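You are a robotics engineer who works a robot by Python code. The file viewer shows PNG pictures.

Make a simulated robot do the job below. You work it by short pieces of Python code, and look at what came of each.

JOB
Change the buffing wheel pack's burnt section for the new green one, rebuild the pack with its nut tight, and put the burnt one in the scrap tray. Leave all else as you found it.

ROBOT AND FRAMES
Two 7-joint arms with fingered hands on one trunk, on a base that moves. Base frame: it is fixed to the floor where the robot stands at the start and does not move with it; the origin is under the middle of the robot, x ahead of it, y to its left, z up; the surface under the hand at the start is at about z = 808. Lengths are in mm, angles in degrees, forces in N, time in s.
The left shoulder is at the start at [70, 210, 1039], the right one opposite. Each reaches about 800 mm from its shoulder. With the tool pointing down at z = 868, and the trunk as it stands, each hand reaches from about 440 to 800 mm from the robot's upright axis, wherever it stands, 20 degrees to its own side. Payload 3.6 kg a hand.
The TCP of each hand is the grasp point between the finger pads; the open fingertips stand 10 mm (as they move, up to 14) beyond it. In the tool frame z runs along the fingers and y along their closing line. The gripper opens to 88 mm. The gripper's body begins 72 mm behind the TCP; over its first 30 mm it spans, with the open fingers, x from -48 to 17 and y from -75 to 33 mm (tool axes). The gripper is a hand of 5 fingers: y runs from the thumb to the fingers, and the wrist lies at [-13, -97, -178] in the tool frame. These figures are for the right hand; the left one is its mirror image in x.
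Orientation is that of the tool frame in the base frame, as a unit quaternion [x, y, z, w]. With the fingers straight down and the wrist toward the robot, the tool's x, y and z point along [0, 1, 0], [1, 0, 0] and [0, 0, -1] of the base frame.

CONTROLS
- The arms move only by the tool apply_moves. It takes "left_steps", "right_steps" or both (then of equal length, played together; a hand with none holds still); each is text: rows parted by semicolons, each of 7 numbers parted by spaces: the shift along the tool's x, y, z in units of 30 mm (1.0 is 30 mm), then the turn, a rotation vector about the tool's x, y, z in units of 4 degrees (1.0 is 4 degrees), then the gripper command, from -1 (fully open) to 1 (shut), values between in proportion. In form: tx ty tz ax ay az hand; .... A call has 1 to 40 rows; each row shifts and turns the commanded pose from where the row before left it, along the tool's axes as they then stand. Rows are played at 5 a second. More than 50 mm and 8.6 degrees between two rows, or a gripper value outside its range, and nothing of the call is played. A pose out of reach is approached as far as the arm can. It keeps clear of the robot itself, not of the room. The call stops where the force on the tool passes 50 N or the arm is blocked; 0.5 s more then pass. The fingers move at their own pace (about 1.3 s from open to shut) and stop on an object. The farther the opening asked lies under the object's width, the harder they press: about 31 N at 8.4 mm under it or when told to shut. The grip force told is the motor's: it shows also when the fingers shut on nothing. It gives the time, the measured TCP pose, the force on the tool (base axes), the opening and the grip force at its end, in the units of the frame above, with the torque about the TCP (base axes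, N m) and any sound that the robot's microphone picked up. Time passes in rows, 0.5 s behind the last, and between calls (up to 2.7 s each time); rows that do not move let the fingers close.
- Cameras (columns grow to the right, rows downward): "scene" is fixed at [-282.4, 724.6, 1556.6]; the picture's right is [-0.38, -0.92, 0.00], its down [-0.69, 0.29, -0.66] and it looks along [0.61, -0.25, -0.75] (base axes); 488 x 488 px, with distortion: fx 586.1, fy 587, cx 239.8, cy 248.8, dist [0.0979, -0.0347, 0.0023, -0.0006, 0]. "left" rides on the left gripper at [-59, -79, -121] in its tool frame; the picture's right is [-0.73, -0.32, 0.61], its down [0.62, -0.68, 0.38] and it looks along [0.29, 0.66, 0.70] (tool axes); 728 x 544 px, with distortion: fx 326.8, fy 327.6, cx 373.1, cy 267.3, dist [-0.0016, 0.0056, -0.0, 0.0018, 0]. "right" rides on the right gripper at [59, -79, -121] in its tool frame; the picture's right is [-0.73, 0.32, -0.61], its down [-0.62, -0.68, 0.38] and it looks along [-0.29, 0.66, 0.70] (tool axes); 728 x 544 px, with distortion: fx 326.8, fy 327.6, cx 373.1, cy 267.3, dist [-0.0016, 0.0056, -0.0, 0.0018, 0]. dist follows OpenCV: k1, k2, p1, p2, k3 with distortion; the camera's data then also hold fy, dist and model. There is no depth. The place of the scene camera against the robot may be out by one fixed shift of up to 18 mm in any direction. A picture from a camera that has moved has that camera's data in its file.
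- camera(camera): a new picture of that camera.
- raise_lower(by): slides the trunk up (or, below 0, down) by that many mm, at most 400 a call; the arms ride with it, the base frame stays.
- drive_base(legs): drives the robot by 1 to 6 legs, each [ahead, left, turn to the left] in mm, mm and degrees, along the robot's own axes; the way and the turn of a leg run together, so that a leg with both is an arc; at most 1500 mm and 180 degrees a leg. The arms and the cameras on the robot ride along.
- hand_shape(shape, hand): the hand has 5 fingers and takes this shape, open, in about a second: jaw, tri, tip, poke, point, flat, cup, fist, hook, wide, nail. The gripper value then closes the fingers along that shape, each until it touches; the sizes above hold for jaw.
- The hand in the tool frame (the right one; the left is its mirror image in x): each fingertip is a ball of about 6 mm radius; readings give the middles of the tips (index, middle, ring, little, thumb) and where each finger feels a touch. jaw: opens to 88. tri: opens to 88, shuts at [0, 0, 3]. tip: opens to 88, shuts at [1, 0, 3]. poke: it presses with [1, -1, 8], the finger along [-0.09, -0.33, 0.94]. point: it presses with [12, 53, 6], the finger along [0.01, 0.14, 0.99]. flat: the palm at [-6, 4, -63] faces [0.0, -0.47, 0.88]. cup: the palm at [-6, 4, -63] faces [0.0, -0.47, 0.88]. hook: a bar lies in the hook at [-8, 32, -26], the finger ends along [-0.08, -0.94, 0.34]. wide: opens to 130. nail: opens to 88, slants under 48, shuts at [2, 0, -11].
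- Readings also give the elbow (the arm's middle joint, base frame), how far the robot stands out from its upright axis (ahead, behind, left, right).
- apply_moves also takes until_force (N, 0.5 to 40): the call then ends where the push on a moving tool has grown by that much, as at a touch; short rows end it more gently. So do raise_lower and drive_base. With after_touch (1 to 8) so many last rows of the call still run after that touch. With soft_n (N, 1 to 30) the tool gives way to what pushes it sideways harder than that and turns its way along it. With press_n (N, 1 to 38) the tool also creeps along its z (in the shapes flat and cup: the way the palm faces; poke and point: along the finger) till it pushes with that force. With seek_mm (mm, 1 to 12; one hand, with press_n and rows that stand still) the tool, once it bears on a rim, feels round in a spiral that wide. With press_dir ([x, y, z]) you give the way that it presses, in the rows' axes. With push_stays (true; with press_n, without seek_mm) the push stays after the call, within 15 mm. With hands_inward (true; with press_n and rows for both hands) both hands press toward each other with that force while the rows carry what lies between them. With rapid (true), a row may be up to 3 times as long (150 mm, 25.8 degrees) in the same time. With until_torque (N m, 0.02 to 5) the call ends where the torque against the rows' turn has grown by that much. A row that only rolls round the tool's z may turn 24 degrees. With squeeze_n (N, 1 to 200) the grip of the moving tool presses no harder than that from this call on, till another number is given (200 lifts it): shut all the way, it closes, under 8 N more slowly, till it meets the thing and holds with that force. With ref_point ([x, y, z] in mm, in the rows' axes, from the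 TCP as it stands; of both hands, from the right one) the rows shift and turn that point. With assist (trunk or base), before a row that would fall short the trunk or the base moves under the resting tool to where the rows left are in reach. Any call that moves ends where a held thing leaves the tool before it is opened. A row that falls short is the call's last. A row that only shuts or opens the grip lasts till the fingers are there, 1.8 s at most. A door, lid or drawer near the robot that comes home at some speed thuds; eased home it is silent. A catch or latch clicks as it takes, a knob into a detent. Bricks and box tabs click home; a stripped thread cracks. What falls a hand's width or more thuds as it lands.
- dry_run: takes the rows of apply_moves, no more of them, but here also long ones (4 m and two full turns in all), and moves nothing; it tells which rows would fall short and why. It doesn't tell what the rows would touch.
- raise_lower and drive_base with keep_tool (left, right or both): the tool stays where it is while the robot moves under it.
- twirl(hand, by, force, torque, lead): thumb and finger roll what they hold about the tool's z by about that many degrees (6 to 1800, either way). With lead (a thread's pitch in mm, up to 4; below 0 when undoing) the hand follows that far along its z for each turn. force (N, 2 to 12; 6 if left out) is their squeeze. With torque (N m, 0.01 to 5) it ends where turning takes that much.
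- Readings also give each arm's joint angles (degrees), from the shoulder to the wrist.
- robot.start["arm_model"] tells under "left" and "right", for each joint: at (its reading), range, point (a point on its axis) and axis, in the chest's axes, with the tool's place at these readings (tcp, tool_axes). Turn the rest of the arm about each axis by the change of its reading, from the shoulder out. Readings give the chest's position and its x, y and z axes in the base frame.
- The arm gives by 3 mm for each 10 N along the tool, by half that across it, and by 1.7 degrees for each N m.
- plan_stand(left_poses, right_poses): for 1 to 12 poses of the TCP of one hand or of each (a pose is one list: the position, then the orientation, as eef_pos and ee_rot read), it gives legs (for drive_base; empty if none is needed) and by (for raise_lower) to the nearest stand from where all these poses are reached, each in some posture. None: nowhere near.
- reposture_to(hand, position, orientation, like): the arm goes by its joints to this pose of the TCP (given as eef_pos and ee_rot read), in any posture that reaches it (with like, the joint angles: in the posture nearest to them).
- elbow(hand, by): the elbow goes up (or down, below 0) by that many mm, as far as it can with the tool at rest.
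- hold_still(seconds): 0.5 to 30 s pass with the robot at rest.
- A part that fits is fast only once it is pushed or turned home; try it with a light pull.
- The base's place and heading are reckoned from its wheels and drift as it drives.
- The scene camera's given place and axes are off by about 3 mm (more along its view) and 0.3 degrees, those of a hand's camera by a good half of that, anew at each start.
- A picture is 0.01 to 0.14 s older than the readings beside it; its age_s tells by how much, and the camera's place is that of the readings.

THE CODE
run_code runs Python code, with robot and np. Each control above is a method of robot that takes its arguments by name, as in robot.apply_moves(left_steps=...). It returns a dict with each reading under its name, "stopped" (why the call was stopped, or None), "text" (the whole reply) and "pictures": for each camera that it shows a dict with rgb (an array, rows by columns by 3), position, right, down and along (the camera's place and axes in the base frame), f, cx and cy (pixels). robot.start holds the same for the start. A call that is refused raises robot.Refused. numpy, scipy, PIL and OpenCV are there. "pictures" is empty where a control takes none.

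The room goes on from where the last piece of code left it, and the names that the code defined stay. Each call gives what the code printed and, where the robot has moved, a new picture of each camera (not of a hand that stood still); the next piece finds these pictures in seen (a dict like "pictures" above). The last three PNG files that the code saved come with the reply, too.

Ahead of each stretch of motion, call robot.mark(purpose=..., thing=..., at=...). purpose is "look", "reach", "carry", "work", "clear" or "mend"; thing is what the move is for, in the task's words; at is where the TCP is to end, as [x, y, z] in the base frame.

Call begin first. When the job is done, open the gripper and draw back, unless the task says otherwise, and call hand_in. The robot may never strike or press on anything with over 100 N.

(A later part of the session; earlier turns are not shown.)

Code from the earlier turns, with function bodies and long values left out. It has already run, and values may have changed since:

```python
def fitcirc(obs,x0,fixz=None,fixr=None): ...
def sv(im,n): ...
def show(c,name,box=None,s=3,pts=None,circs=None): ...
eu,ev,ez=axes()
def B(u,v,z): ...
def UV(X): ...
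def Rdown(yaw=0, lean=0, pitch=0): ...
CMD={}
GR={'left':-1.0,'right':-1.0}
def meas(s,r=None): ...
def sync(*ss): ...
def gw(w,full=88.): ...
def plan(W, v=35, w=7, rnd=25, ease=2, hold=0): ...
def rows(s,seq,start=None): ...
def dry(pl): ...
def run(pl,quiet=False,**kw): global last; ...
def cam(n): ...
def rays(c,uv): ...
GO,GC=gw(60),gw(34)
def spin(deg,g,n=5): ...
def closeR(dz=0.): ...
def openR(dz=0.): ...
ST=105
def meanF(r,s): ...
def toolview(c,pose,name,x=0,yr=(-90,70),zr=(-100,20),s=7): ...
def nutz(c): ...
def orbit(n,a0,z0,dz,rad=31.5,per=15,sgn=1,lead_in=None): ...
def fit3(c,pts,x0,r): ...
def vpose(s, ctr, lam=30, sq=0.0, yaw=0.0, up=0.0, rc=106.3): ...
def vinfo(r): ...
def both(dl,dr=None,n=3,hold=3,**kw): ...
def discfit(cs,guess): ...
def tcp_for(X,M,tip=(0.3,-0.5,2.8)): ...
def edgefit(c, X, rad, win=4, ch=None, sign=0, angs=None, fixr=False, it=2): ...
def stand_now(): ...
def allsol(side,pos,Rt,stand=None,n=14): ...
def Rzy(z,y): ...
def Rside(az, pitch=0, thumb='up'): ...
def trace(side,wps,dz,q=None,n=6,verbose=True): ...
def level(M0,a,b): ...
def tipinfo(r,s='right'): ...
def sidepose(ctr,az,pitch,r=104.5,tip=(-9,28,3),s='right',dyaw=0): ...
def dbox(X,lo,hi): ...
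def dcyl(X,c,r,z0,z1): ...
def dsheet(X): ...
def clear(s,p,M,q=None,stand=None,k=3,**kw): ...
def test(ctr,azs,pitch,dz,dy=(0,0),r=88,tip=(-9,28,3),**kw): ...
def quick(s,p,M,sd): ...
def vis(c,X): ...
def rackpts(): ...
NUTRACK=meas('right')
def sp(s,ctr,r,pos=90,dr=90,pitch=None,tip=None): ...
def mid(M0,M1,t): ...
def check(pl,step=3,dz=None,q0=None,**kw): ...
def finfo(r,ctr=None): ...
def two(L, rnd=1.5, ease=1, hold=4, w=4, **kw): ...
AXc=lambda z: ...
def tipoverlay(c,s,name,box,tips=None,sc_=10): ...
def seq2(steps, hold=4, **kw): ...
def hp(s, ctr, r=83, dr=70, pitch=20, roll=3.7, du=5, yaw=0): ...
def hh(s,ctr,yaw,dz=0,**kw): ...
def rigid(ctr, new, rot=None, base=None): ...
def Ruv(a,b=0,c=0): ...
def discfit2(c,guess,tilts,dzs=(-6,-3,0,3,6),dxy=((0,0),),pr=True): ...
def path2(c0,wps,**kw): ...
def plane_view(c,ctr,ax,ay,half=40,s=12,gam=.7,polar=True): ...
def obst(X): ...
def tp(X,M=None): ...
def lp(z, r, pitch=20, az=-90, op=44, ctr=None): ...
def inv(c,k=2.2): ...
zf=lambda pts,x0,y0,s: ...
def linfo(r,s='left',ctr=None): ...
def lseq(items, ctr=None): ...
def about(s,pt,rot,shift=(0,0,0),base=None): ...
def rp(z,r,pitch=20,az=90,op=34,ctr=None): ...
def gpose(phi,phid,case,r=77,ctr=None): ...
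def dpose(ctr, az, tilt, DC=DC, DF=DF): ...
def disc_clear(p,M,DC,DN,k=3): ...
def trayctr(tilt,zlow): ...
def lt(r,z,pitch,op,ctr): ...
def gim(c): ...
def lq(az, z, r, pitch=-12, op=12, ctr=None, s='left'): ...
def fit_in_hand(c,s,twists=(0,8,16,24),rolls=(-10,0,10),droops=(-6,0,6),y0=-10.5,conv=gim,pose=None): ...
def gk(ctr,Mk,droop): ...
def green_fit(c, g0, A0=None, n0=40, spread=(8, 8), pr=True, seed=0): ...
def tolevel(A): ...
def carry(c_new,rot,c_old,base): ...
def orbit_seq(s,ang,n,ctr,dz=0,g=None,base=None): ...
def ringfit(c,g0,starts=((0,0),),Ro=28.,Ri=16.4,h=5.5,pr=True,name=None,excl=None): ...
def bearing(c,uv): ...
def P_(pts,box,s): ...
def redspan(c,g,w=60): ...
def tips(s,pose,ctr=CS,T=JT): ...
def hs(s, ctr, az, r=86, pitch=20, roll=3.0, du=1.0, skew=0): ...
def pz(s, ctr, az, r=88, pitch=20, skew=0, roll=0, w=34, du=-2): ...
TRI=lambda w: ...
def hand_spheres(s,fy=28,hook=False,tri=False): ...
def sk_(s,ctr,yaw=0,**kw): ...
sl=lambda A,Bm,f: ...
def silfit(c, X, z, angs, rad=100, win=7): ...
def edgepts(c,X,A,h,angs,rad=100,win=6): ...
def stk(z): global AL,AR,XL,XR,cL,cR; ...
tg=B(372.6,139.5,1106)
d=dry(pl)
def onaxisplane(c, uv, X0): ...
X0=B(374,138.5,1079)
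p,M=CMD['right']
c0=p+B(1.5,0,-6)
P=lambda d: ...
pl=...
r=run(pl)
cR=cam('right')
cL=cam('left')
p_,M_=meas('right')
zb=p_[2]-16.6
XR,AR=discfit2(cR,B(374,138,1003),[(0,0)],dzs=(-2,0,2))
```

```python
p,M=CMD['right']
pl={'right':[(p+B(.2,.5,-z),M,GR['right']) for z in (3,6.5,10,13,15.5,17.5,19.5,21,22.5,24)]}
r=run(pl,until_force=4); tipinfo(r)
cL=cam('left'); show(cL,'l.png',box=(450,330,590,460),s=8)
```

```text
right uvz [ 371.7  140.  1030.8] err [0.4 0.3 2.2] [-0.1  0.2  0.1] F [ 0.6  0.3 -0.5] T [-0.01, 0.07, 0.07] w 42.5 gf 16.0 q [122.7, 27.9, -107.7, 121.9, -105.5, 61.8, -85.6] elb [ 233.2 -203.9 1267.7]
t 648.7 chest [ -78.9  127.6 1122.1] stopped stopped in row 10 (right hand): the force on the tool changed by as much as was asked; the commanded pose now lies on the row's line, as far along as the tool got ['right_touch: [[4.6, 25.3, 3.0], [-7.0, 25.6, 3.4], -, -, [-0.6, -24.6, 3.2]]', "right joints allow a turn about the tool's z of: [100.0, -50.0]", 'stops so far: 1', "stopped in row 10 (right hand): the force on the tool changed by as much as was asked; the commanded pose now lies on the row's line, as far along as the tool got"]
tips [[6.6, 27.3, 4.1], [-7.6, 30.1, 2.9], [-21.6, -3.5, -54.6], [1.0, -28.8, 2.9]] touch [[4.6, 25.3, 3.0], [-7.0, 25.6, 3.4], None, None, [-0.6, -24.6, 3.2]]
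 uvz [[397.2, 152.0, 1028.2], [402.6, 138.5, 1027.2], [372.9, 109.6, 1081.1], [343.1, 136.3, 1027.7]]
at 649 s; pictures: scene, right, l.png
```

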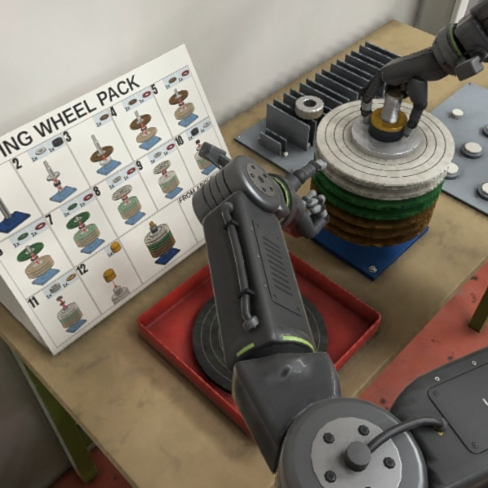

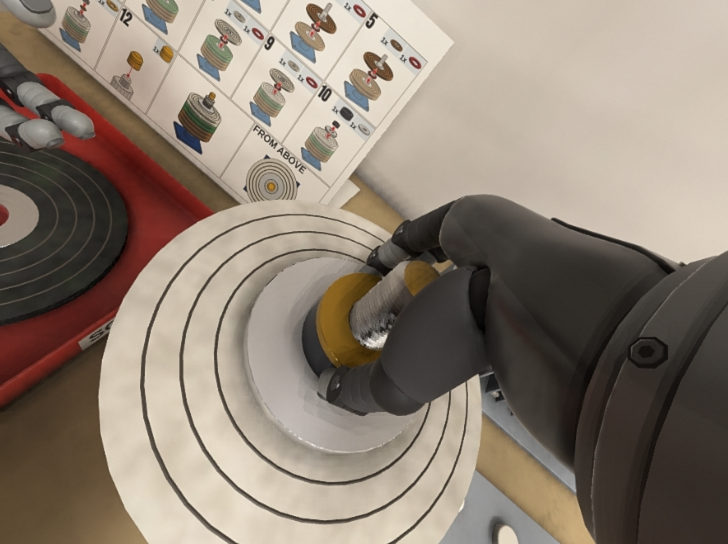

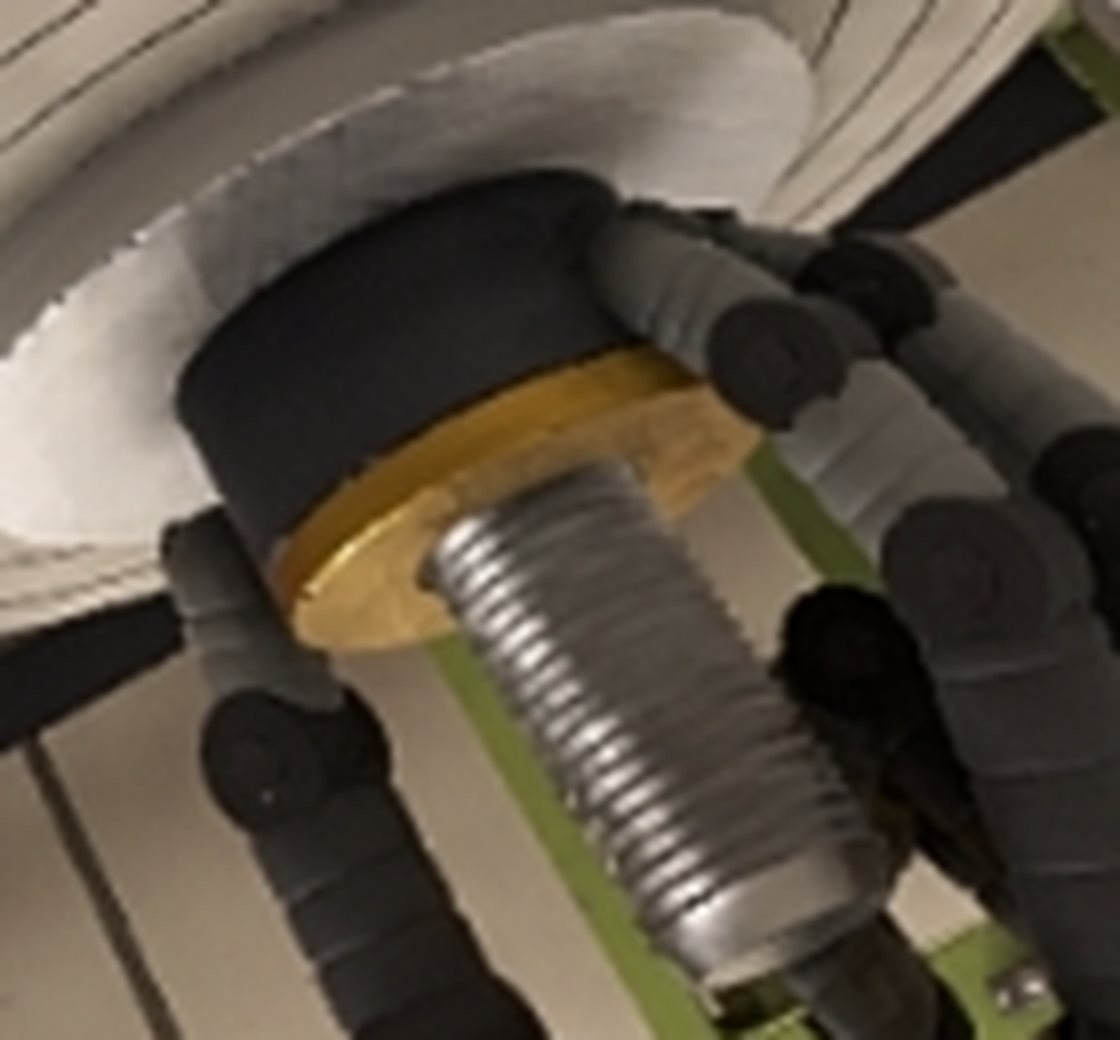

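```python
XL,AL=discfit2(cL,B(374,138,1005),[(0,0)],dzs=(-2,0,2),dxy=((0,0),(2,0),(-2,0)))
x,y=XL[:2]
show(cL,'l.png',box=(450,330,590,460),s=8,circs=[(x,y,XL[2]+10.3,50),(x,y,XL[2]+10.3,26),(x,y,XL[2]+35.8,26)])
print(onaxisplane(cL,P_([(178,395),(615,195),(292,630),(765,425),(705,985),(885,890)],(450,330),8),X0))
```

```text
ctr [ 372.7  139.3 1004.3] tilt(u,v) [-0.2 -0. ] 0.13 [163]
(array([[ -25.7, 1012.1],
       [  24.7, 1015.5],
       [ -27.3, 1038. ],
       [  23.3, 1041.3],
       [ -10.2, 1079.6],
       [   7.9, 1079. ]]), array([ 1. , -0.1,  0. ]))
at 649 s; pictures: l.png
```

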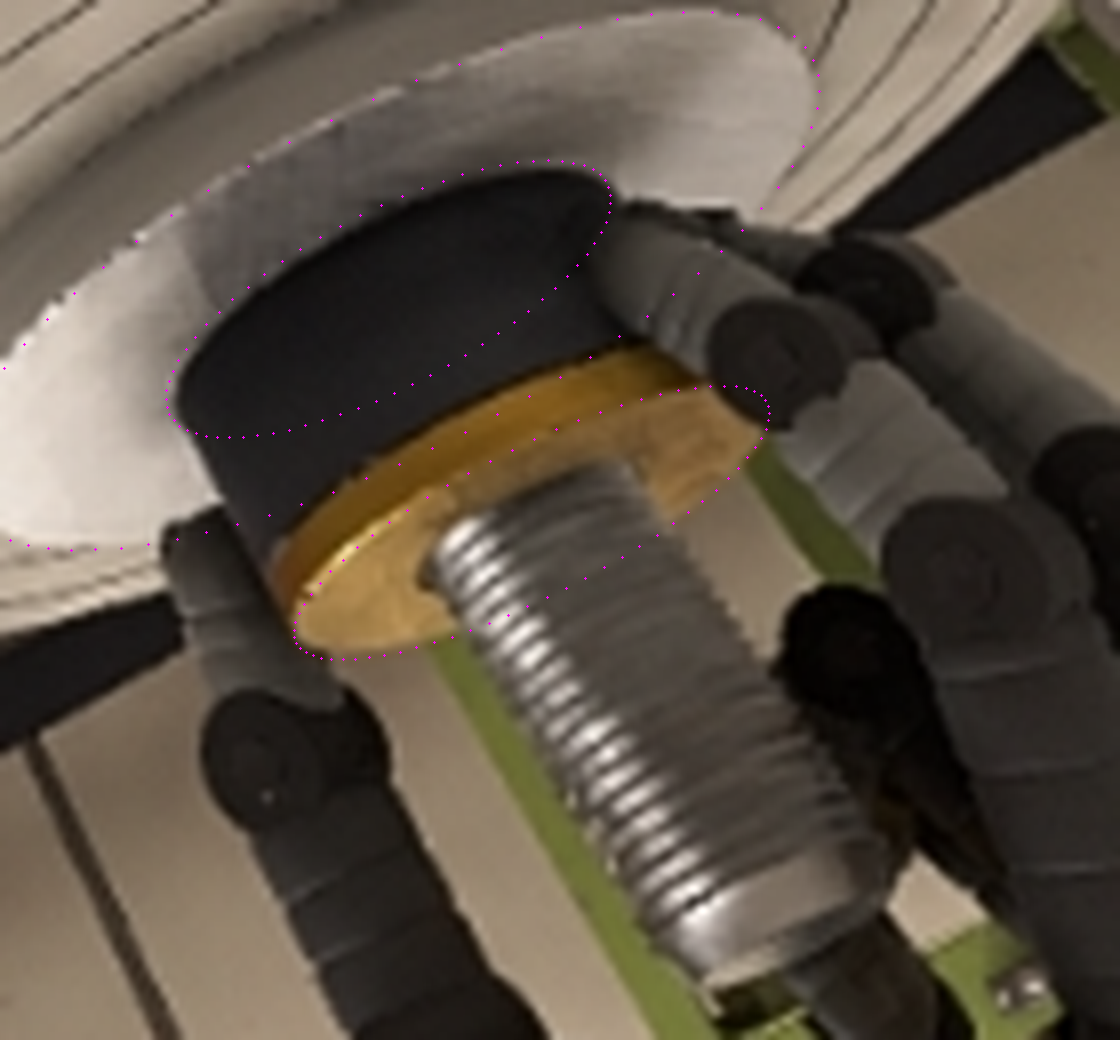

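```python
p,M=CMD['right']; MN=Rdown(0); PRE=(B(609.5,15,925),MN)
old=CMD['right']; GR['right']=gw(70)
rest=plan({'right':[(p+B(3,-14,14),M,gw(70),10),(p+B(30,-62,45),M,gw(70),22),(B(520,35,1030),sl(M,MN,.7),gw(70),30),(PRE[0]+B(-8,0,25),MN,gw(70),26),(*PRE,gw(70),12)]},rnd=35,ease=2,hold=1)['right']
pl={'right':[(p,M,gw(70))]+rest}
d=dry(pl); check(pl,step=3,tri=True,fy=41,k=2)
for w in pl['right'][::2]:
    T=UV(w[0]+TRI(70)@w[1].T); print([ (round(min(dcyl(x,(373.5,138.3),26,802,1040),dcyl(x,(373.5,138.3),12,802,1079),dcyl(x,(373.5,138.3),50,802,1014),dcyl(x,(373.5,138.3),100,802,1005))-6)) for x in T],end=' ')
```

```text
{'right': 21} every row is in reach
right fingertips at the last pose, as now bent (base frame): [[579.0, 270.0, 922.0], [586.0, 258.0, 923.0], [560.0, 232.0, 981.0], [563.0, 222.0, 985.0], [530.0, 242.0, 923.0]]
r [ 373  133 1038] (22, [132, 25, -117, 121, -101, 53, -86]) [('spindle', 'curl', 8), ('pack', 'mid', 48)]
r [ 390   99 1062] (23, [132, 33, -115, 119, -96, 55, -96]) [('spindle', 'thumb', 33), ('pack', 'mid', 73)]
r [ 450   61 1057] (26, [129, 33, -118, 109, -94, 54, -107]) [('spindle', 'thumb', 61), ('pack', 'thumb', 75)]
r [ 524   35 1023] (25, [120, 29, -118, 93, -97, 56, -114]) [('pack', 'thumb', 57), ('spindle', 'cam', 74)]
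r [578  21 973] (26, [109, 25, -116, 78, -101, 54, -119]) [('pack', 'cam', 73), ('spindle', 'cam', 99)]
r [606  15 936] (27, [101, 22, -113, 69, -104, 53, -123]) [('pack', 'cam', 60), ('wall', 'mid', 82)]
r [610  15 925] (28, [100, 21, -113, 67, -105, 52, -124]) [('pack', 'cam', 56), ('rack', 'mid', 72)]
r [610  15 925] (29, [100, 21, -113, 67, -105, 52, -124]) [('pack', 'cam', 56), ('rack', 'mid', 72)]
[9, 7, 9, 21, 8] [8, 9, 16, 28, 11] [18, 23, 37, 49, 15] [54, 54, 77, 88, 39] [54, 58, 94, 97, 44] [87, 94, 100, 107, 37] [126, 134, 115, 122, 63] [163, 169, 138, 145, 96] [186, 192, 158, 165, 117] [193, 199, 165, 171, 124] [194, 200, 166, 172, 125]
at 649 s; pictures: scene
```

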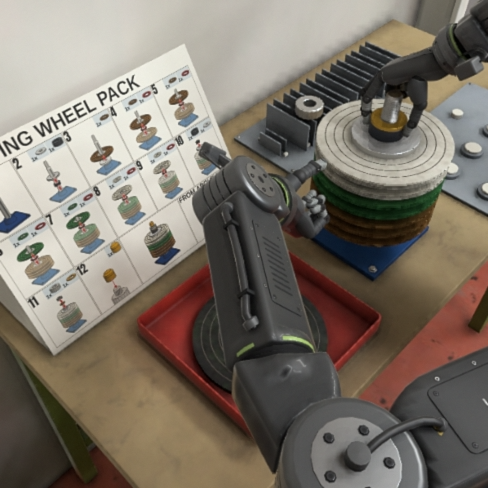

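```python
robot.mark(purpose='reach',thing='nut',at=NUTRACK[0].round().tolist())
r=run(pl); tipinfo(r)
cR=cam('right'); cL=cam('left')
show(cR,'r.png',box=(240,240,440,460),s=4.5); show(cL,'l.png',box=(450,330,590,460),s=8)
```

```text
right uvz [610.7  16.2 927.5] err [1.2 1.2 2.5] [-0.  -0.4 -0.2] F [-0.1  0.1  0.1] T [-0.01, 0.02, -0.01] w 70.7 gf 0.0 q [101.7, 21.2, -115.0, 68.2, -103.8, 50.5, -122.2] elb [ 280.8 -168.7 1172.6]
t 654.2 chest [ -78.4  127.3 1122.6] stopped None ["right joints allow a turn about the tool's z of: [60.0, -30.0]", 'stops so far: 1']
tips [[7.1, 41.9, 4.0], [-7.2, 41.3, 2.8], [-21.1, -5.3, -46.9], [0.0, -41.3, 2.7]] touch None
 uvz [[652.6, 23.2, 923.8], [652.0, 8.9, 925.0], [605.0, -4.9, 974.4], [569.4, 16.3, 924.5]]
at 654 s; pictures: scene, right, r.png, l.png
```

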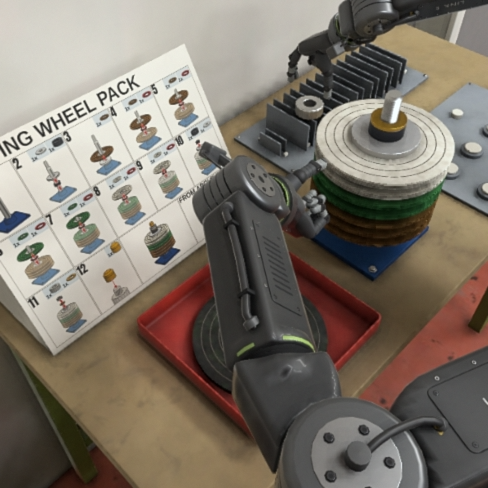

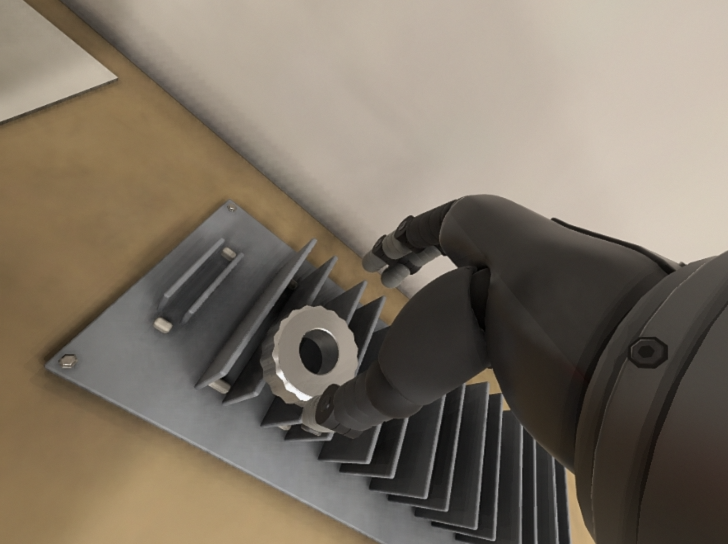

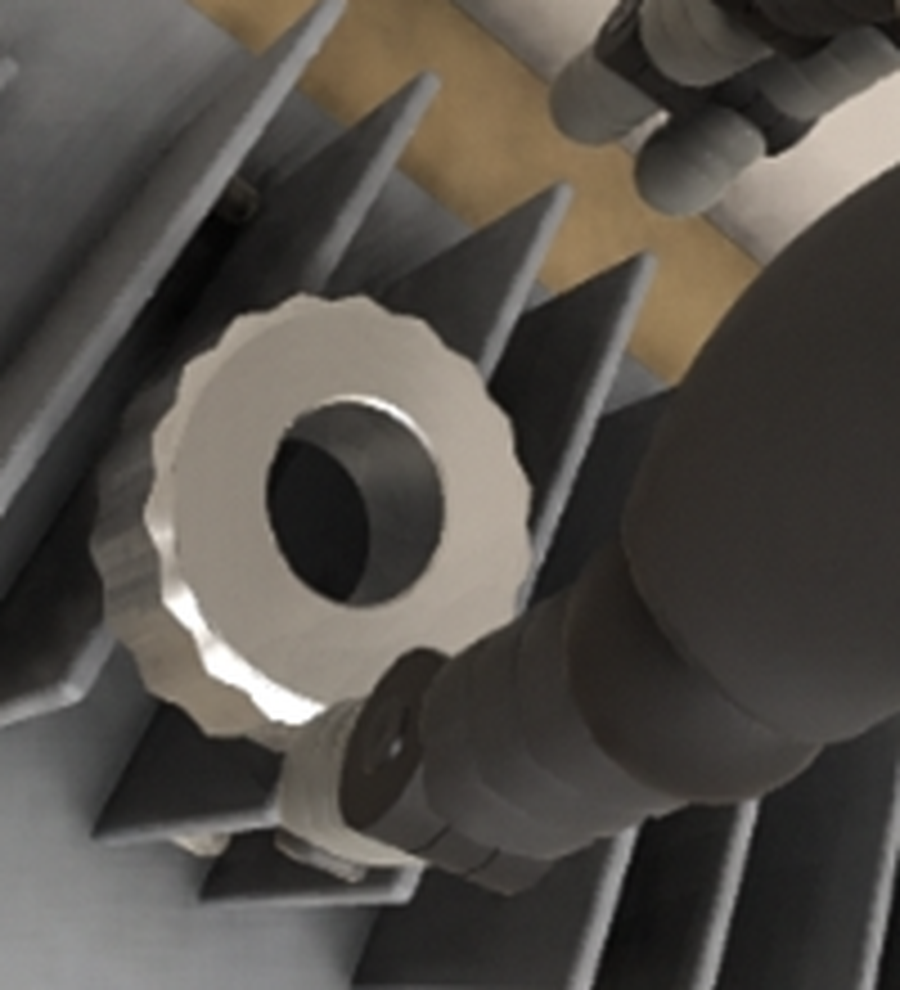

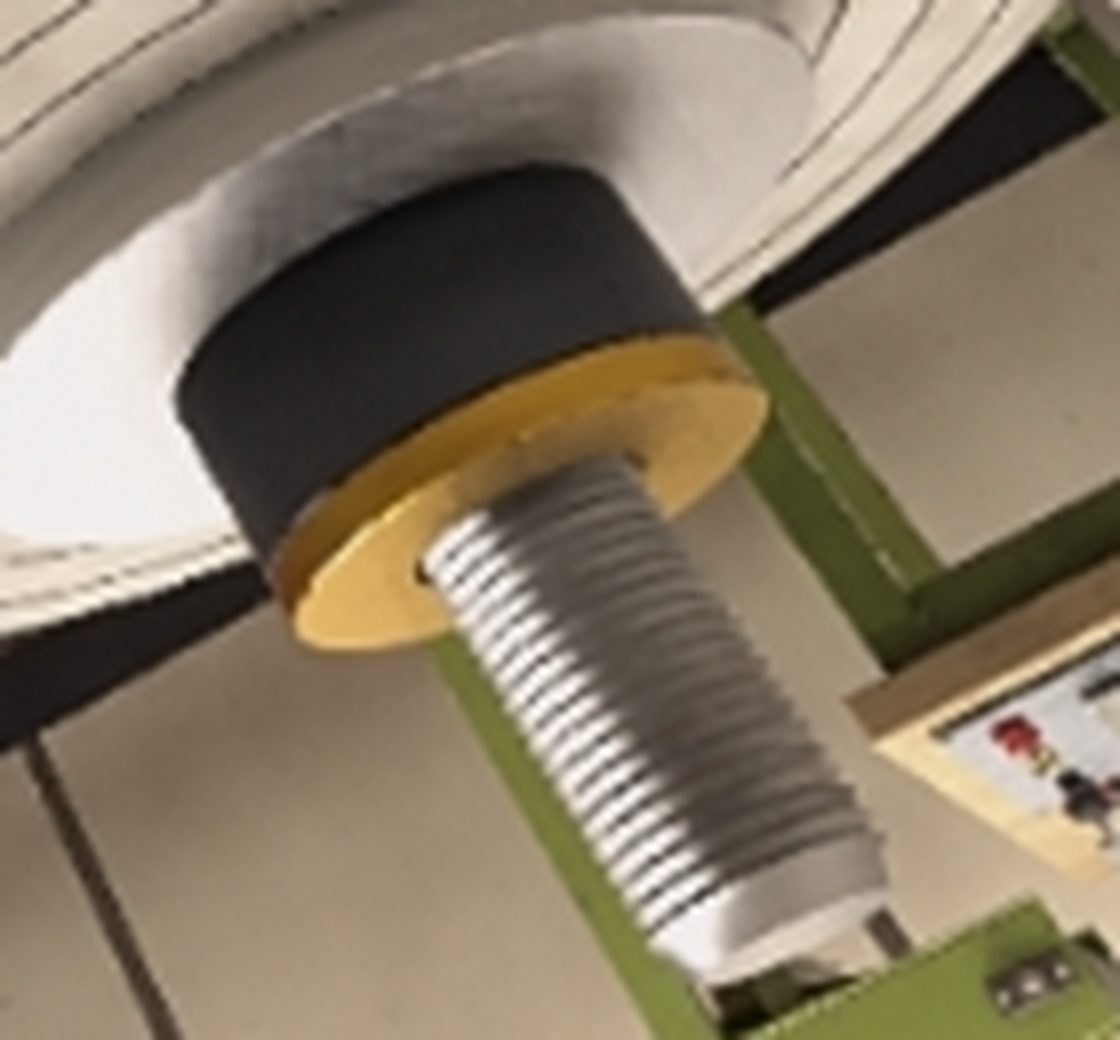

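```python
pts=P_([(267,490),(275,440),(305,408),(345,398),(390,408),(425,440),(444,505),(435,555),(405,592),(360,606),(315,590),(280,545)],(240,240),4.5)
for z in (888,890,892):
    q,e=fitcirc([(cR,pts)],np.r_[B(610,16,z),12],fixz=z); print(z,UV([*q[:2],z]),q[3].round(1),np.abs(e).max())
print(fit3(cR,pts,B(610,16,890),12.5))
sv(plane_view(cR,B(610,16,890),-ev,eu,half=40,s=10),'k.png')
print(GO,GC,ST)
```

```text
888 [610.1  16.2 888. ] 12.5 0.4
890 [609.1  16.9 890. ] 12.3 0.4
892 [608.1  17.7 892. ] 12.2 0.4
(array([609. ,  17. , 890.2]), array([1.8, 2.1, 0. ]), np.float64(0.31))
-0.36363636363636354 0.2272727272727273 105
at 654 s; pictures: k.png
```

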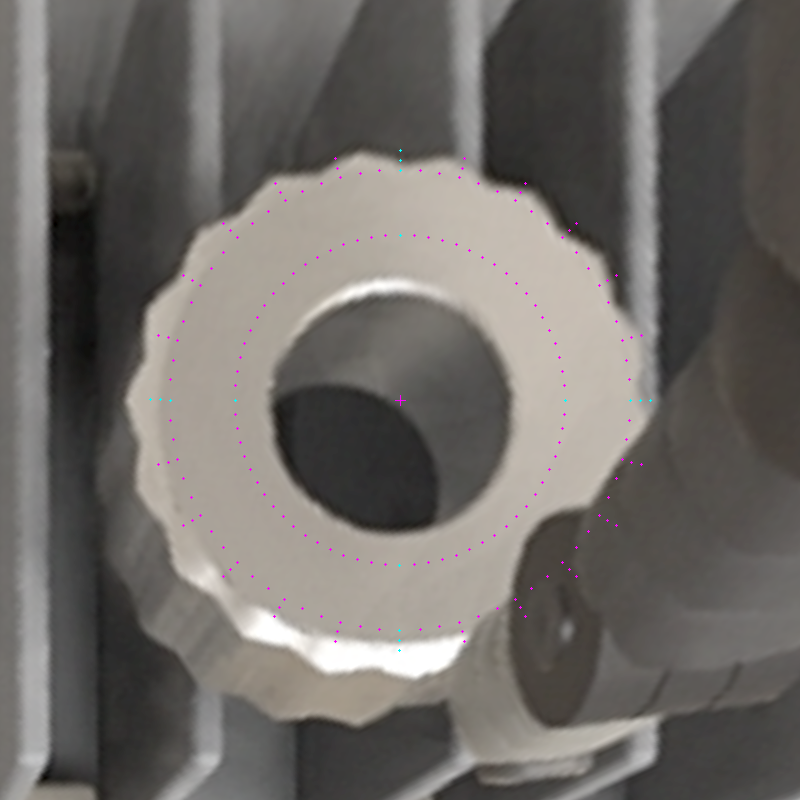

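```python
sync('right'); tg=B(609.6,16.7,883.2)
pl=plan({'right':[(tg+B(0,0,20),MN,gw(68),12),(tg,MN,gw(68),6)]},rnd=8,ease=1,hold=2)
r=run(pl); tipinfo(r)
```

```text
right uvz [609.9  15.3 881.6] err [ 0.3 -1.4 -1.6] [ 0.3  0.  -0.2] F [0.4 0.2 0. ] T [0.02, 0.0, -0.02] w 69.5 gf 0.0 q [98.4, 19.9, -118.5, 66.6, -105.4, 45.8, -119.4] elb [ 283.4 -164.1 1152.3]
t 656.0 chest [ -78.9  127.4 1119.9] stopped None ['left_mean force: [0.05, -0.35, -0.16]', 'right_mean force: [0.19, 0.0, -0.23]', "right joints allow a turn about the tool's z of: [60.0, -20.0]", 'stops so far: 1']
tips [[7.1, 40.0, 4.0], [-6.6, 39.9, 3.1], [-20.1, -6.3, -45.4], [0.6, -39.9, 3.3]] touch None
 uvz [[649.9, 22.3, 877.6], [649.7, 8.6, 878.4], [603.5, -5.0, 926.9], [570.0, 16.0, 878.3]]
at 656 s; pictures: scene, right
```

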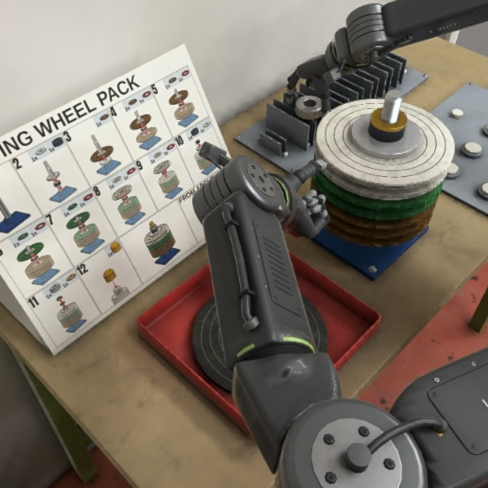

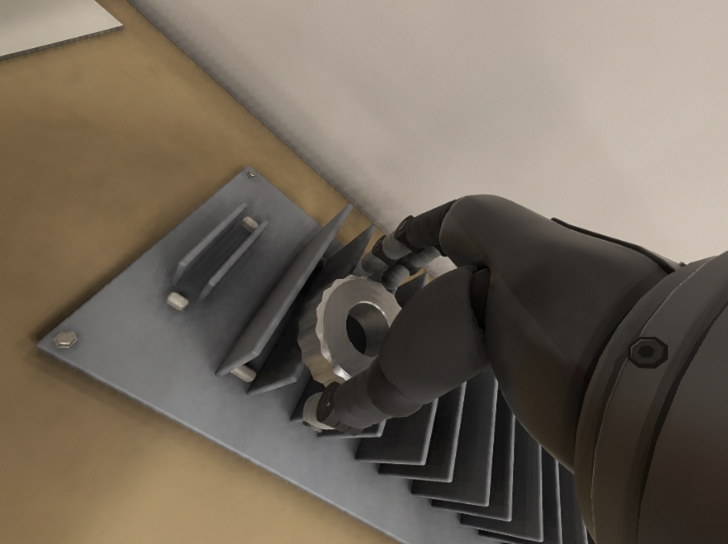

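```python
p,M=CMD['right']; p=p+B(0,1,1.5)
robot.mark(purpose='carry',thing='nut',at=B(373.4,138.2,1061).round().tolist())
pl={'right':[(p,M,gw(60)),(p,M,gw(30)),(p,M,gw(30))]+[(p+B(0,0,z),M,gw(30)) for z in (2,7,15,25,36)]}
r=run(pl,squeeze_n=18); tipinfo(r)
cR=cam('right'); p_,M_=meas('right')
show(cR,'r.png',box=(280,250,430,420),s=6)
sv(plane_view(cR,p_+[0,0,6.5],-ev,eu,half=40,s=10),'k.png')
```

```text
right uvz [608.7  16.7 919.2] err [-0.9 -1.  -1.5] [ 0.3  0.  -0.2] F [-1.2  0.1 -2.5] T [-0.04, -0.02, 0.03] w 43.1 gf 18.3 q [102.2, 21.0, -116.9, 68.8, -103.0, 49.3, -121.2] elb [ 280.4 -169.  1170.1]
t 658.8 chest [ -78.6  127.4 1119.9] stopped None ['right_touch: [[7.7, 23.4, 3.0], [-7.0, 26.1, 3.7], -, -, [1.2, -27.0, 2.9]]', "right joints allow a turn about the tool's z of: [60.0, -30.0]", 'stops so far: 1']
tips [[7.9, 27.5, 2.7], [-6.8, 29.7, 3.5], [-21.1, -4.4, -54.6], [1.4, -31.1, 3.0]] touch [[7.7, 23.4, 3.0], [-7.0, 26.1, 3.7], None, None, [1.2, -27.0, 2.9]]
 uvz [[636.2, 24.5, 916.5], [638.4, 9.8, 915.7], [604.3, -4.6, 973.7], [577.6, 18.2, 916.2]]
at 659 s; pictures: scene, right, r.png, k.png
```

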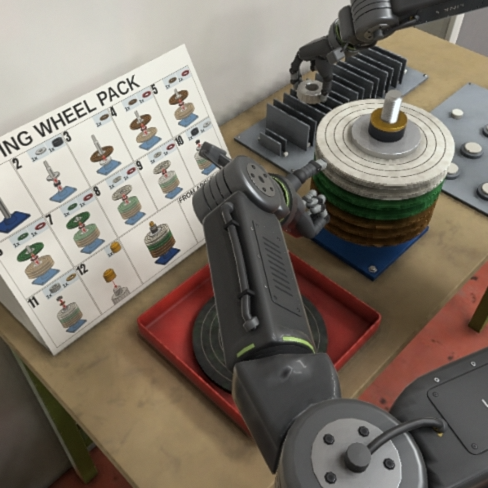

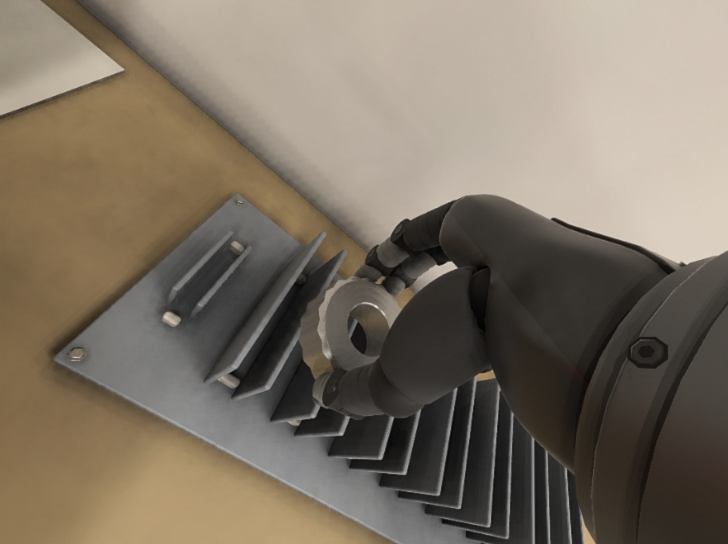

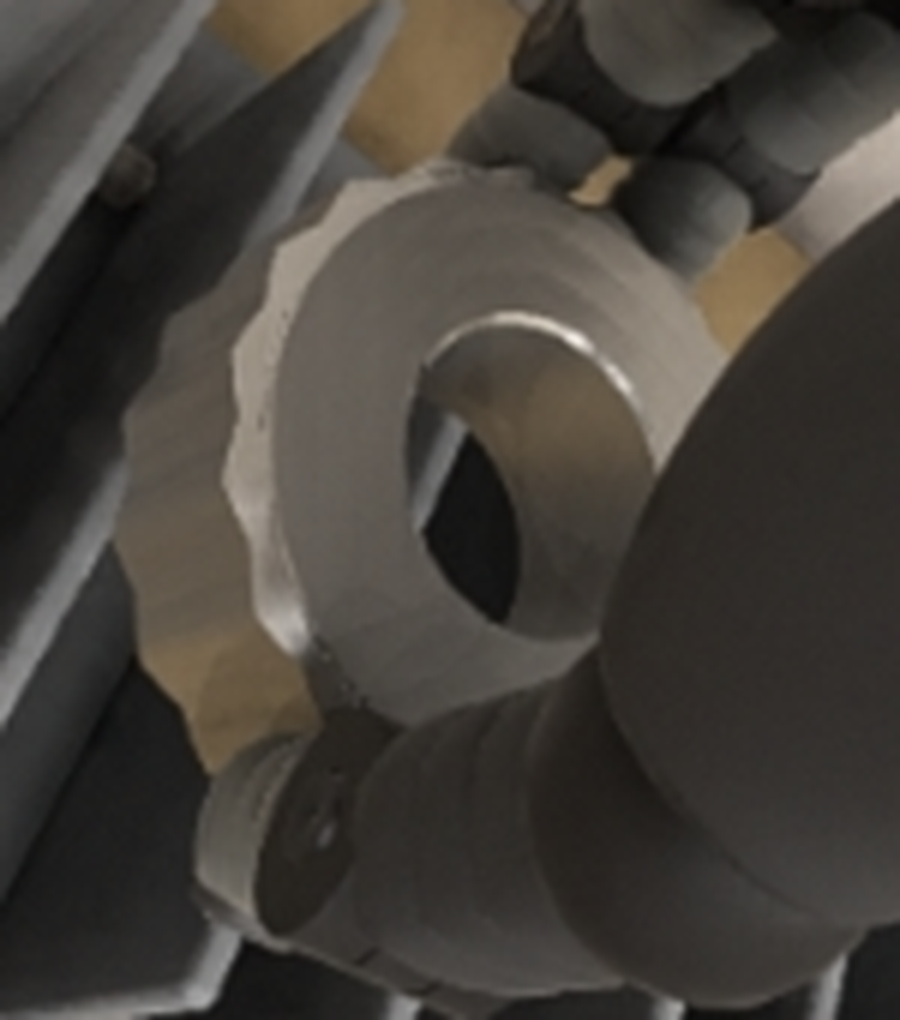

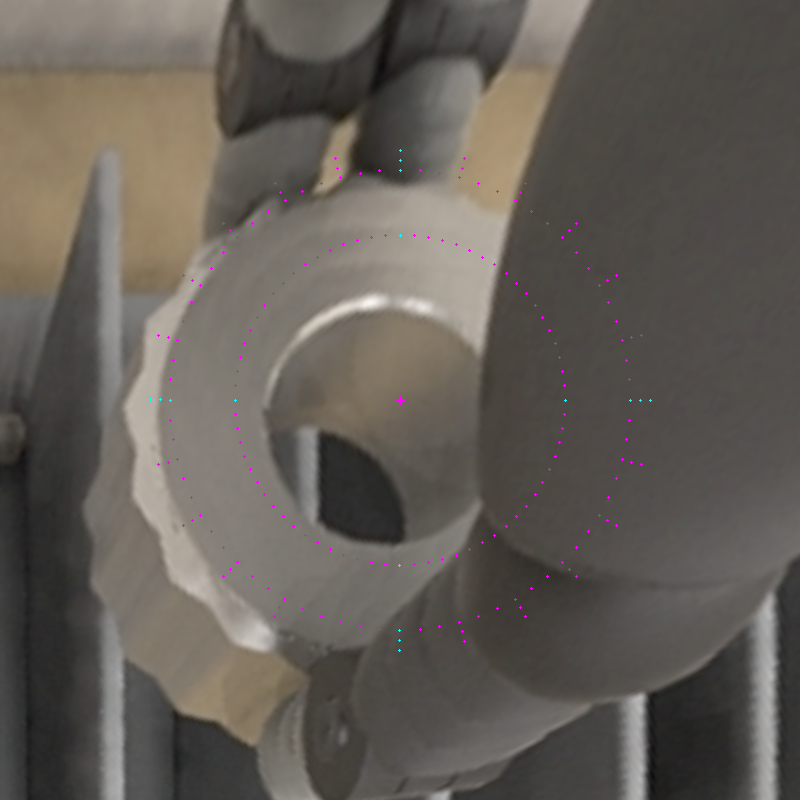

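```python
sync('right'); p,M=CMD['right']; NINH=M.T@B(-.8,.8,0)
Y0=56; MY=Rdown(Y0); tg=B(373.3,138.2,1103)-MY@NINH
pl=plan({'right':[(B(590,25,1010),Rdown(12),None,26),(B(490,72,1112),Rdown(36),None,30),(tg+B(22,-12,12),MY,None,24),(tg,MY,None,9)]},rnd=50,ease=3,hold=2)
d=dry(pl); check(pl,step=3,tri=True,k=2)
# the strokes' range at screwing height
for y1 in (-45,-55,-64):
    seq=[(tg,MY,0.),(tg-[0,0,46],MY,0.)]+[(tg-[0,0,46],Rdown(y),0.) for y in np.linspace(Y0,y1,6)[1:]]
    print(y1,robot.dry_run(right_steps=rows('right',pl['right'][::3]+seq))['text'].split('\n')[0][:300])
```

```text
{'right': 22} every row is in reach
right fingertips at the last pose, as now bent (base frame): [[288.0, 302.0, 1100.0], [303.0, 301.0, 1100.0], [311.0, 266.0, 1158.0], [321.0, 263.0, 1162.0], [284.0, 243.0, 1100.0]]
r [601  20 956] (29, [104, 23, -113, 70, -100, 51, -129]) [('pack', 'cam', 69), ('wall', 'mid', 99)]
r [ 572   34 1027] (28, [114, 25, -114, 77, -88, 52, -141]) [('pack', 'thumb', 100), ('spindle', 'cam', 105)]
r [ 514   61 1087] (17, [121, 29, -109, 86, -79, 55, -154]) [('pack', 'thumb', 112), ('spindle', 'cam', 118)]
r [ 452   94 1113] (12, [120, 32, -99, 95, -77, 60, -160]) [('spindle', 'thumb', 84), ('pack', 'mid', 125)]
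r [ 400  124 1113] (8, [115, 33, -91, 102, -76, 63, -163]) [('spindle', 'mid', 58), ('pack', 'mid', 124)]
r [ 380  136 1106] (10, [119, 32, -95, 106, -76, 59, -159]) [('spindle', 'mid', 48), ('pack', 'mid', 117)]
r [ 374  138 1103] (13, [119, 32, -95, 108, -76, 58, -157]) [('spindle', 'mid', 46), ('pack', 'mid', 115)]
r [ 374  138 1103] (14, [119, 32, -95, 108, -76, 58, -157]) [('spindle', 'mid', 46), ('pack', 'mid', 115)]
-45 every row is in reach
-55 every row is in reach
-64 every row is in reach
at 659 s; pictures: scene
```

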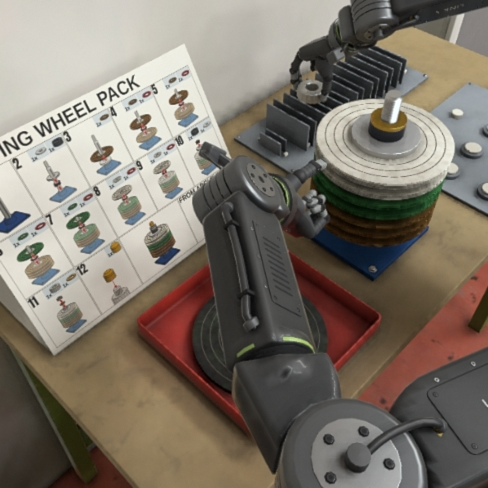

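```python
pl=plan({'right':[(B(590,25,1010),Rdown(8),None,26),(B(490,72,1112),Rdown(27),None,30),(tg+B(22,-12,12),Rdown(50),None,24),(tg,MY,None,9)]},rnd=50,ease=3,hold=2)
d=dry(pl)
if 'every row' in d['text']:
    r=run(pl); tipinfo(r)
    cR=cam('right'); cL=cam('left'); p_,M_=meas('right')
    XR,AR=discfit2(cR,B(374,138,1003),[(0,0)],dzs=(-2,0,2))
    print('washer',edgefit(cR,np.r_[XR[:2],XR[2]+35.6],26,win=3,ch='yellow',sign=-1,angs=range(120,260,5),fixr=True))
    show(cR,'r.png',box=(240,250,430,450),s=5); show(cL,'l.png',box=(490,390,630,520),s=8)
    sv(plane_view(cR,p_+[0,0,5.5],-ev,eu,half=40,s=10),'k.png')
```

```text
{'right': 22} every row is in reach
right fingertips at the last pose, as now bent (base frame): [[289.0, 302.0, 1100.0], [303.0, 300.0, 1100.0], [311.0, 265.0, 1158.0], [321.0, 263.0, 1162.0], [284.0, 243.0, 1100.0]]
right uvz [ 374.6  138.4 1102.6] err [ 0.2  0.  -0.4] [-0.1  0.2  0.2] F [ 0.3 -0.1 -2.2] T [-0.01, -0.01, -0.03] w 42.7 gf 18.1 q [119.0, 32.8, -94.5, 108.2, -76.9, 58.5, -157.3] elb [ 227.1 -224.1 1254.2]
t 663.2 chest [ -79.3  128.3 1122.2] stopped None ['left_mean force: [0.49, -0.23, -0.01]', 'right_mean force: [-0.22, 0.25, -2.45]', 'right_touch: [[5.6, 23.6, 3.0], [-6.8, 26.7, 3.6], -, -, [-0.8, -26.8, 2.6]]', "right joints allow a turn about the tool's z of: [120.0, -10.0]", 'stops so far: 1']
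tips [[6.3, 26.5, 3.4], [-7.6, 29.1, 3.1], [-21.1, -4.4, -54.6], [-0.3, -31.1, 3.5]] touch [[5.6, 23.6, 3.0], [-6.8, 26.7, 3.6], None, None, [-0.8, -26.8, 2.6]]
 uvz [[384.1, 164.0, 1099.1], [397.1, 158.4, 1099.4], [389.9, 123.2, 1157.2], [357.5, 112.4, 1099.2]]
ctr [ 371.9  139.7 1002. ] tilt(u,v) [-0.  -0.1] 0.06 [210]
washer [ 371.   138.3 1037.6   26.     0.2   28. ]
at 663 s; pictures: scene, right, r.png, l.png, k.png
```

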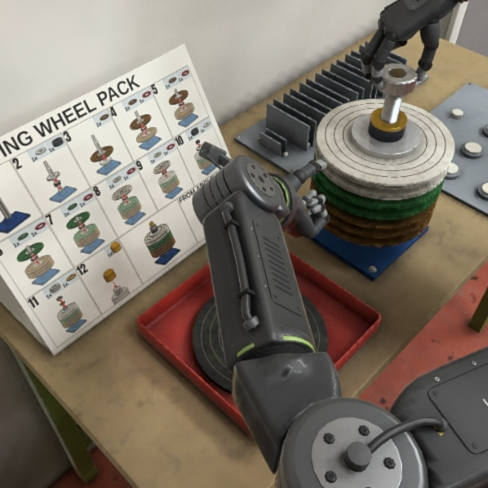

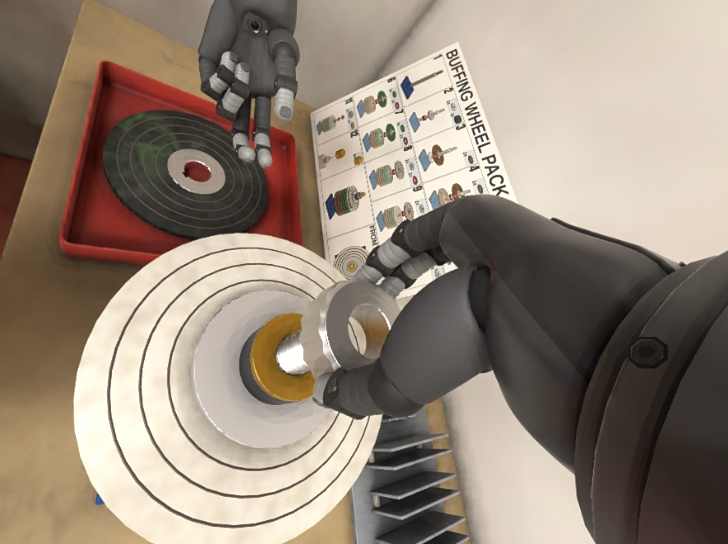

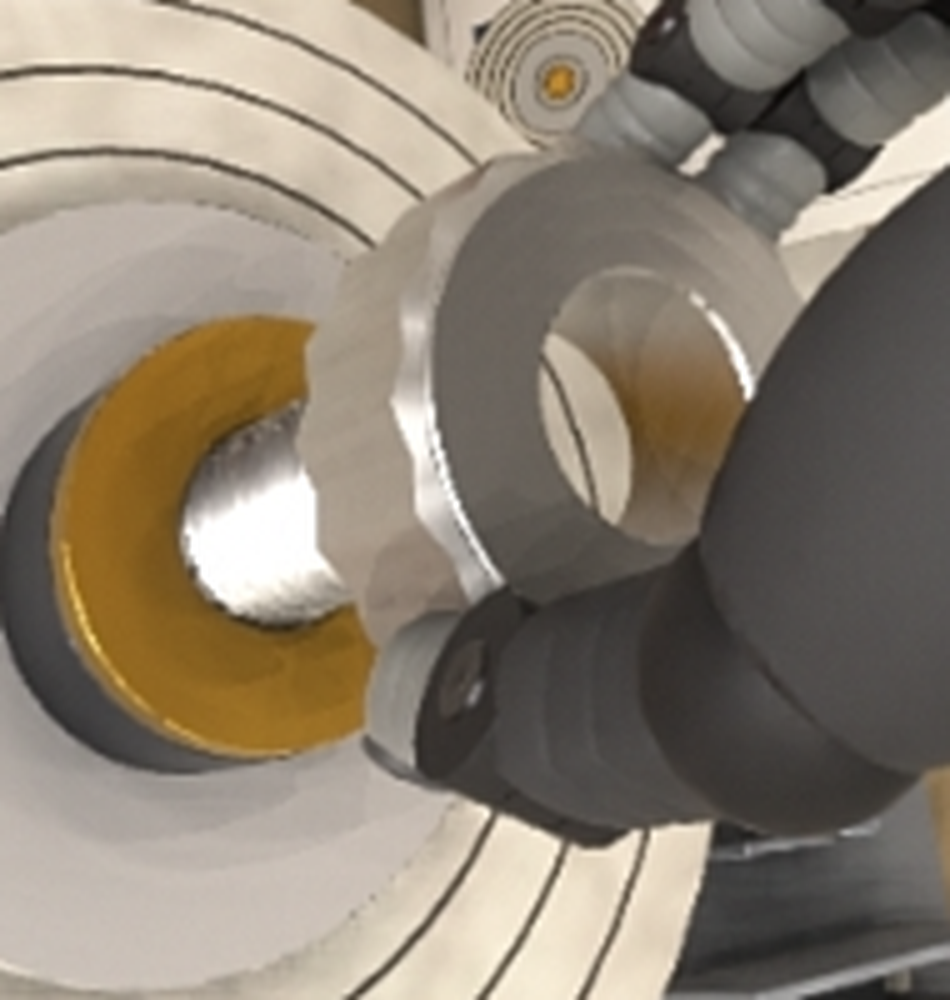

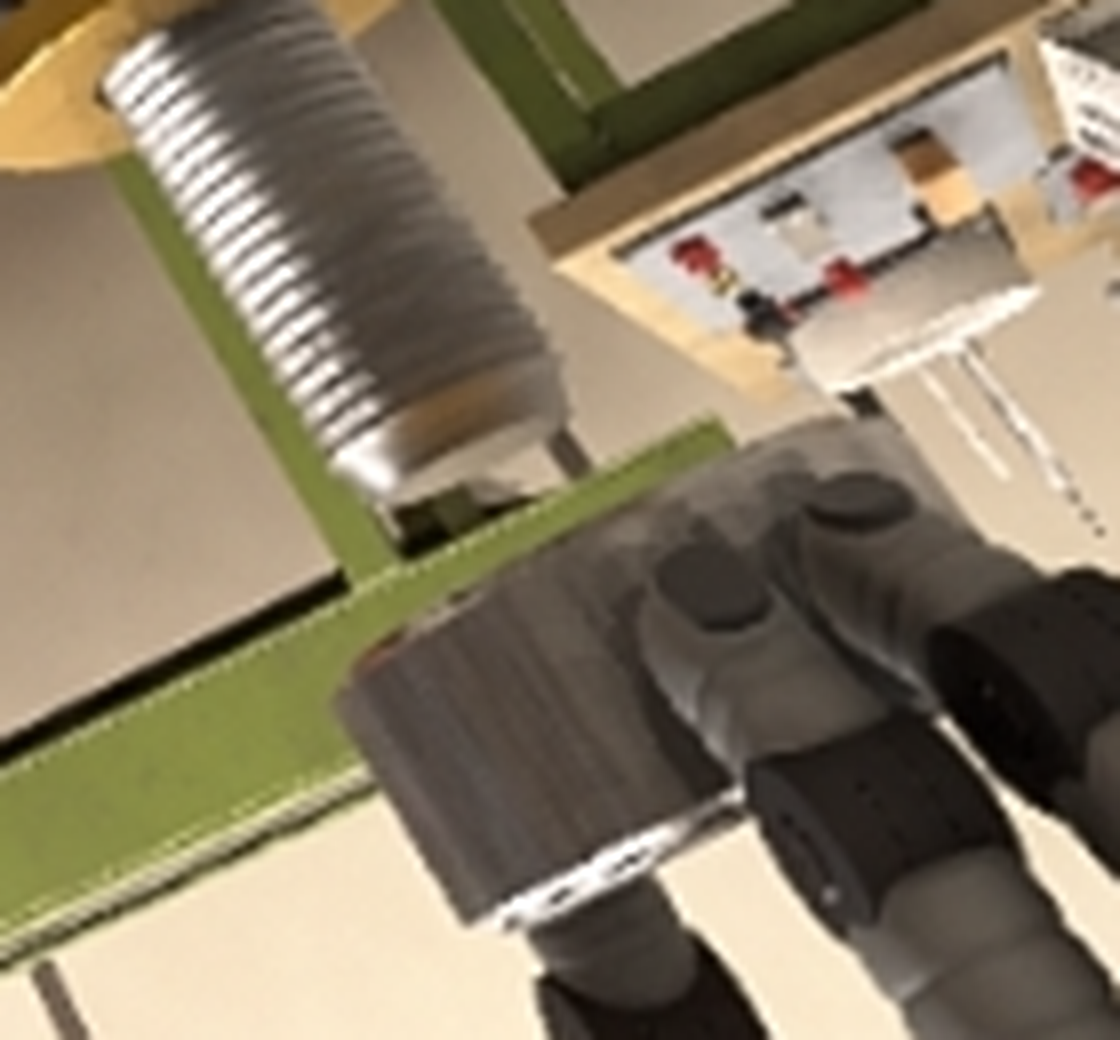

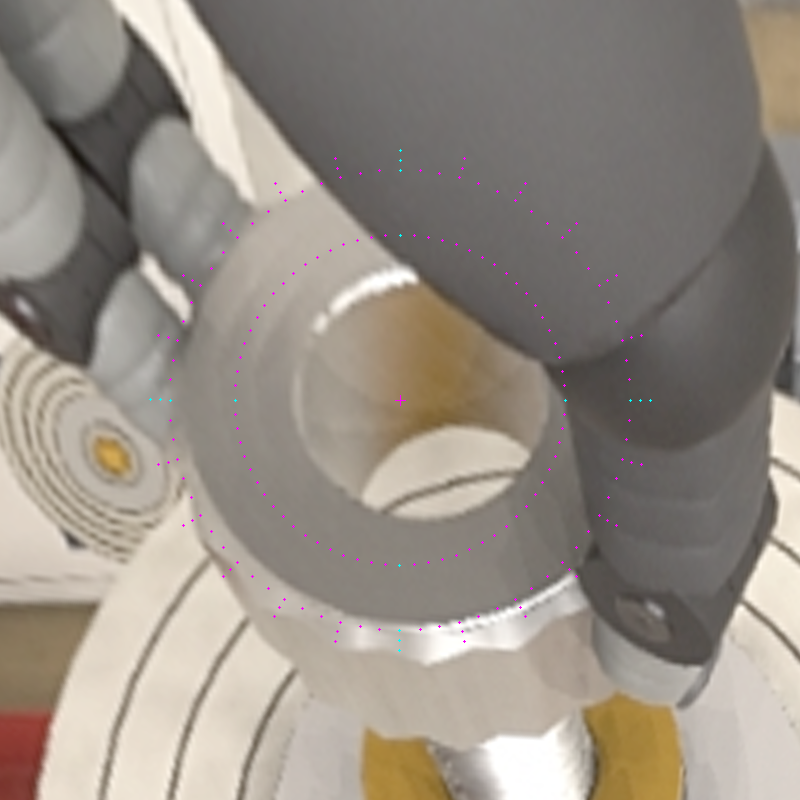

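```python
print('L',onaxisplane(cL,P_([(333,462),(556,350),(328,700),(880,420),(470,925),(975,530)],(490,390),8),X0))
print('R',onaxisplane(cR,P_([(230,435),(300,403),(280,630),(350,607),(620,268),(650,268),(660,543),(690,543),(560,143),(240,316),(240,757)],(240,250),5),X0))
c=cR; t=np.linspace(0,2*np.pi,200)
pts=P_([(541,380),(548,330),(575,288),(620,268),(670,278),(715,315),(745,370),(548,440),(580,500),(620,530),(665,543)],(240,250),5)
for z in (1106,1108,1110):
    q,e=fitcirc([(cR,pts)],np.r_[B(374,138,z),12],fixz=z); print(z,UV([*q[:2],z]),q[3].round(1),np.abs(e).max())
print(fit3(cR,pts,B(374,137,1108),12.4))
```

```text
L (array([[ -12.1, 1075.1],
       [  10.3, 1074.9],
       [ -23.3, 1090.5],
       [  29.5, 1089.2],
       [ -22.3, 1107.8],
       [  30.3, 1098.4]]), array([ 1. , -0.1,  0. ]))
R (array([[  13.9, 1030.3],
       [  13.1, 1049.4],
       [ -10.8, 1024.5],
       [ -10.9, 1043.2],
       [   9.8, 1111.5],
       [   8.5, 1115.2],
       [ -14.5, 1101.6],
       [ -15.3, 1105.6],
       [  22.5, 1110.5],
       [  26. , 1043.4],
       [ -24.9, 1000.7]]), array([-0.3,  0.9,  0. ]))
1106 [ 376.8  136.9 1106. ] 12.8 0.4
1108 [ 375.2  136.4 1108. ] 12.6 0.4
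1110 [ 373.6  135.8 1110. ] 12.3 0.3
(array([ 374.1,  136.1, 1109.2]), array([2.4, 1.6, 0. ]), np.float64(0.18))
at 663 s; pictures: none, as the robot has not moved
```

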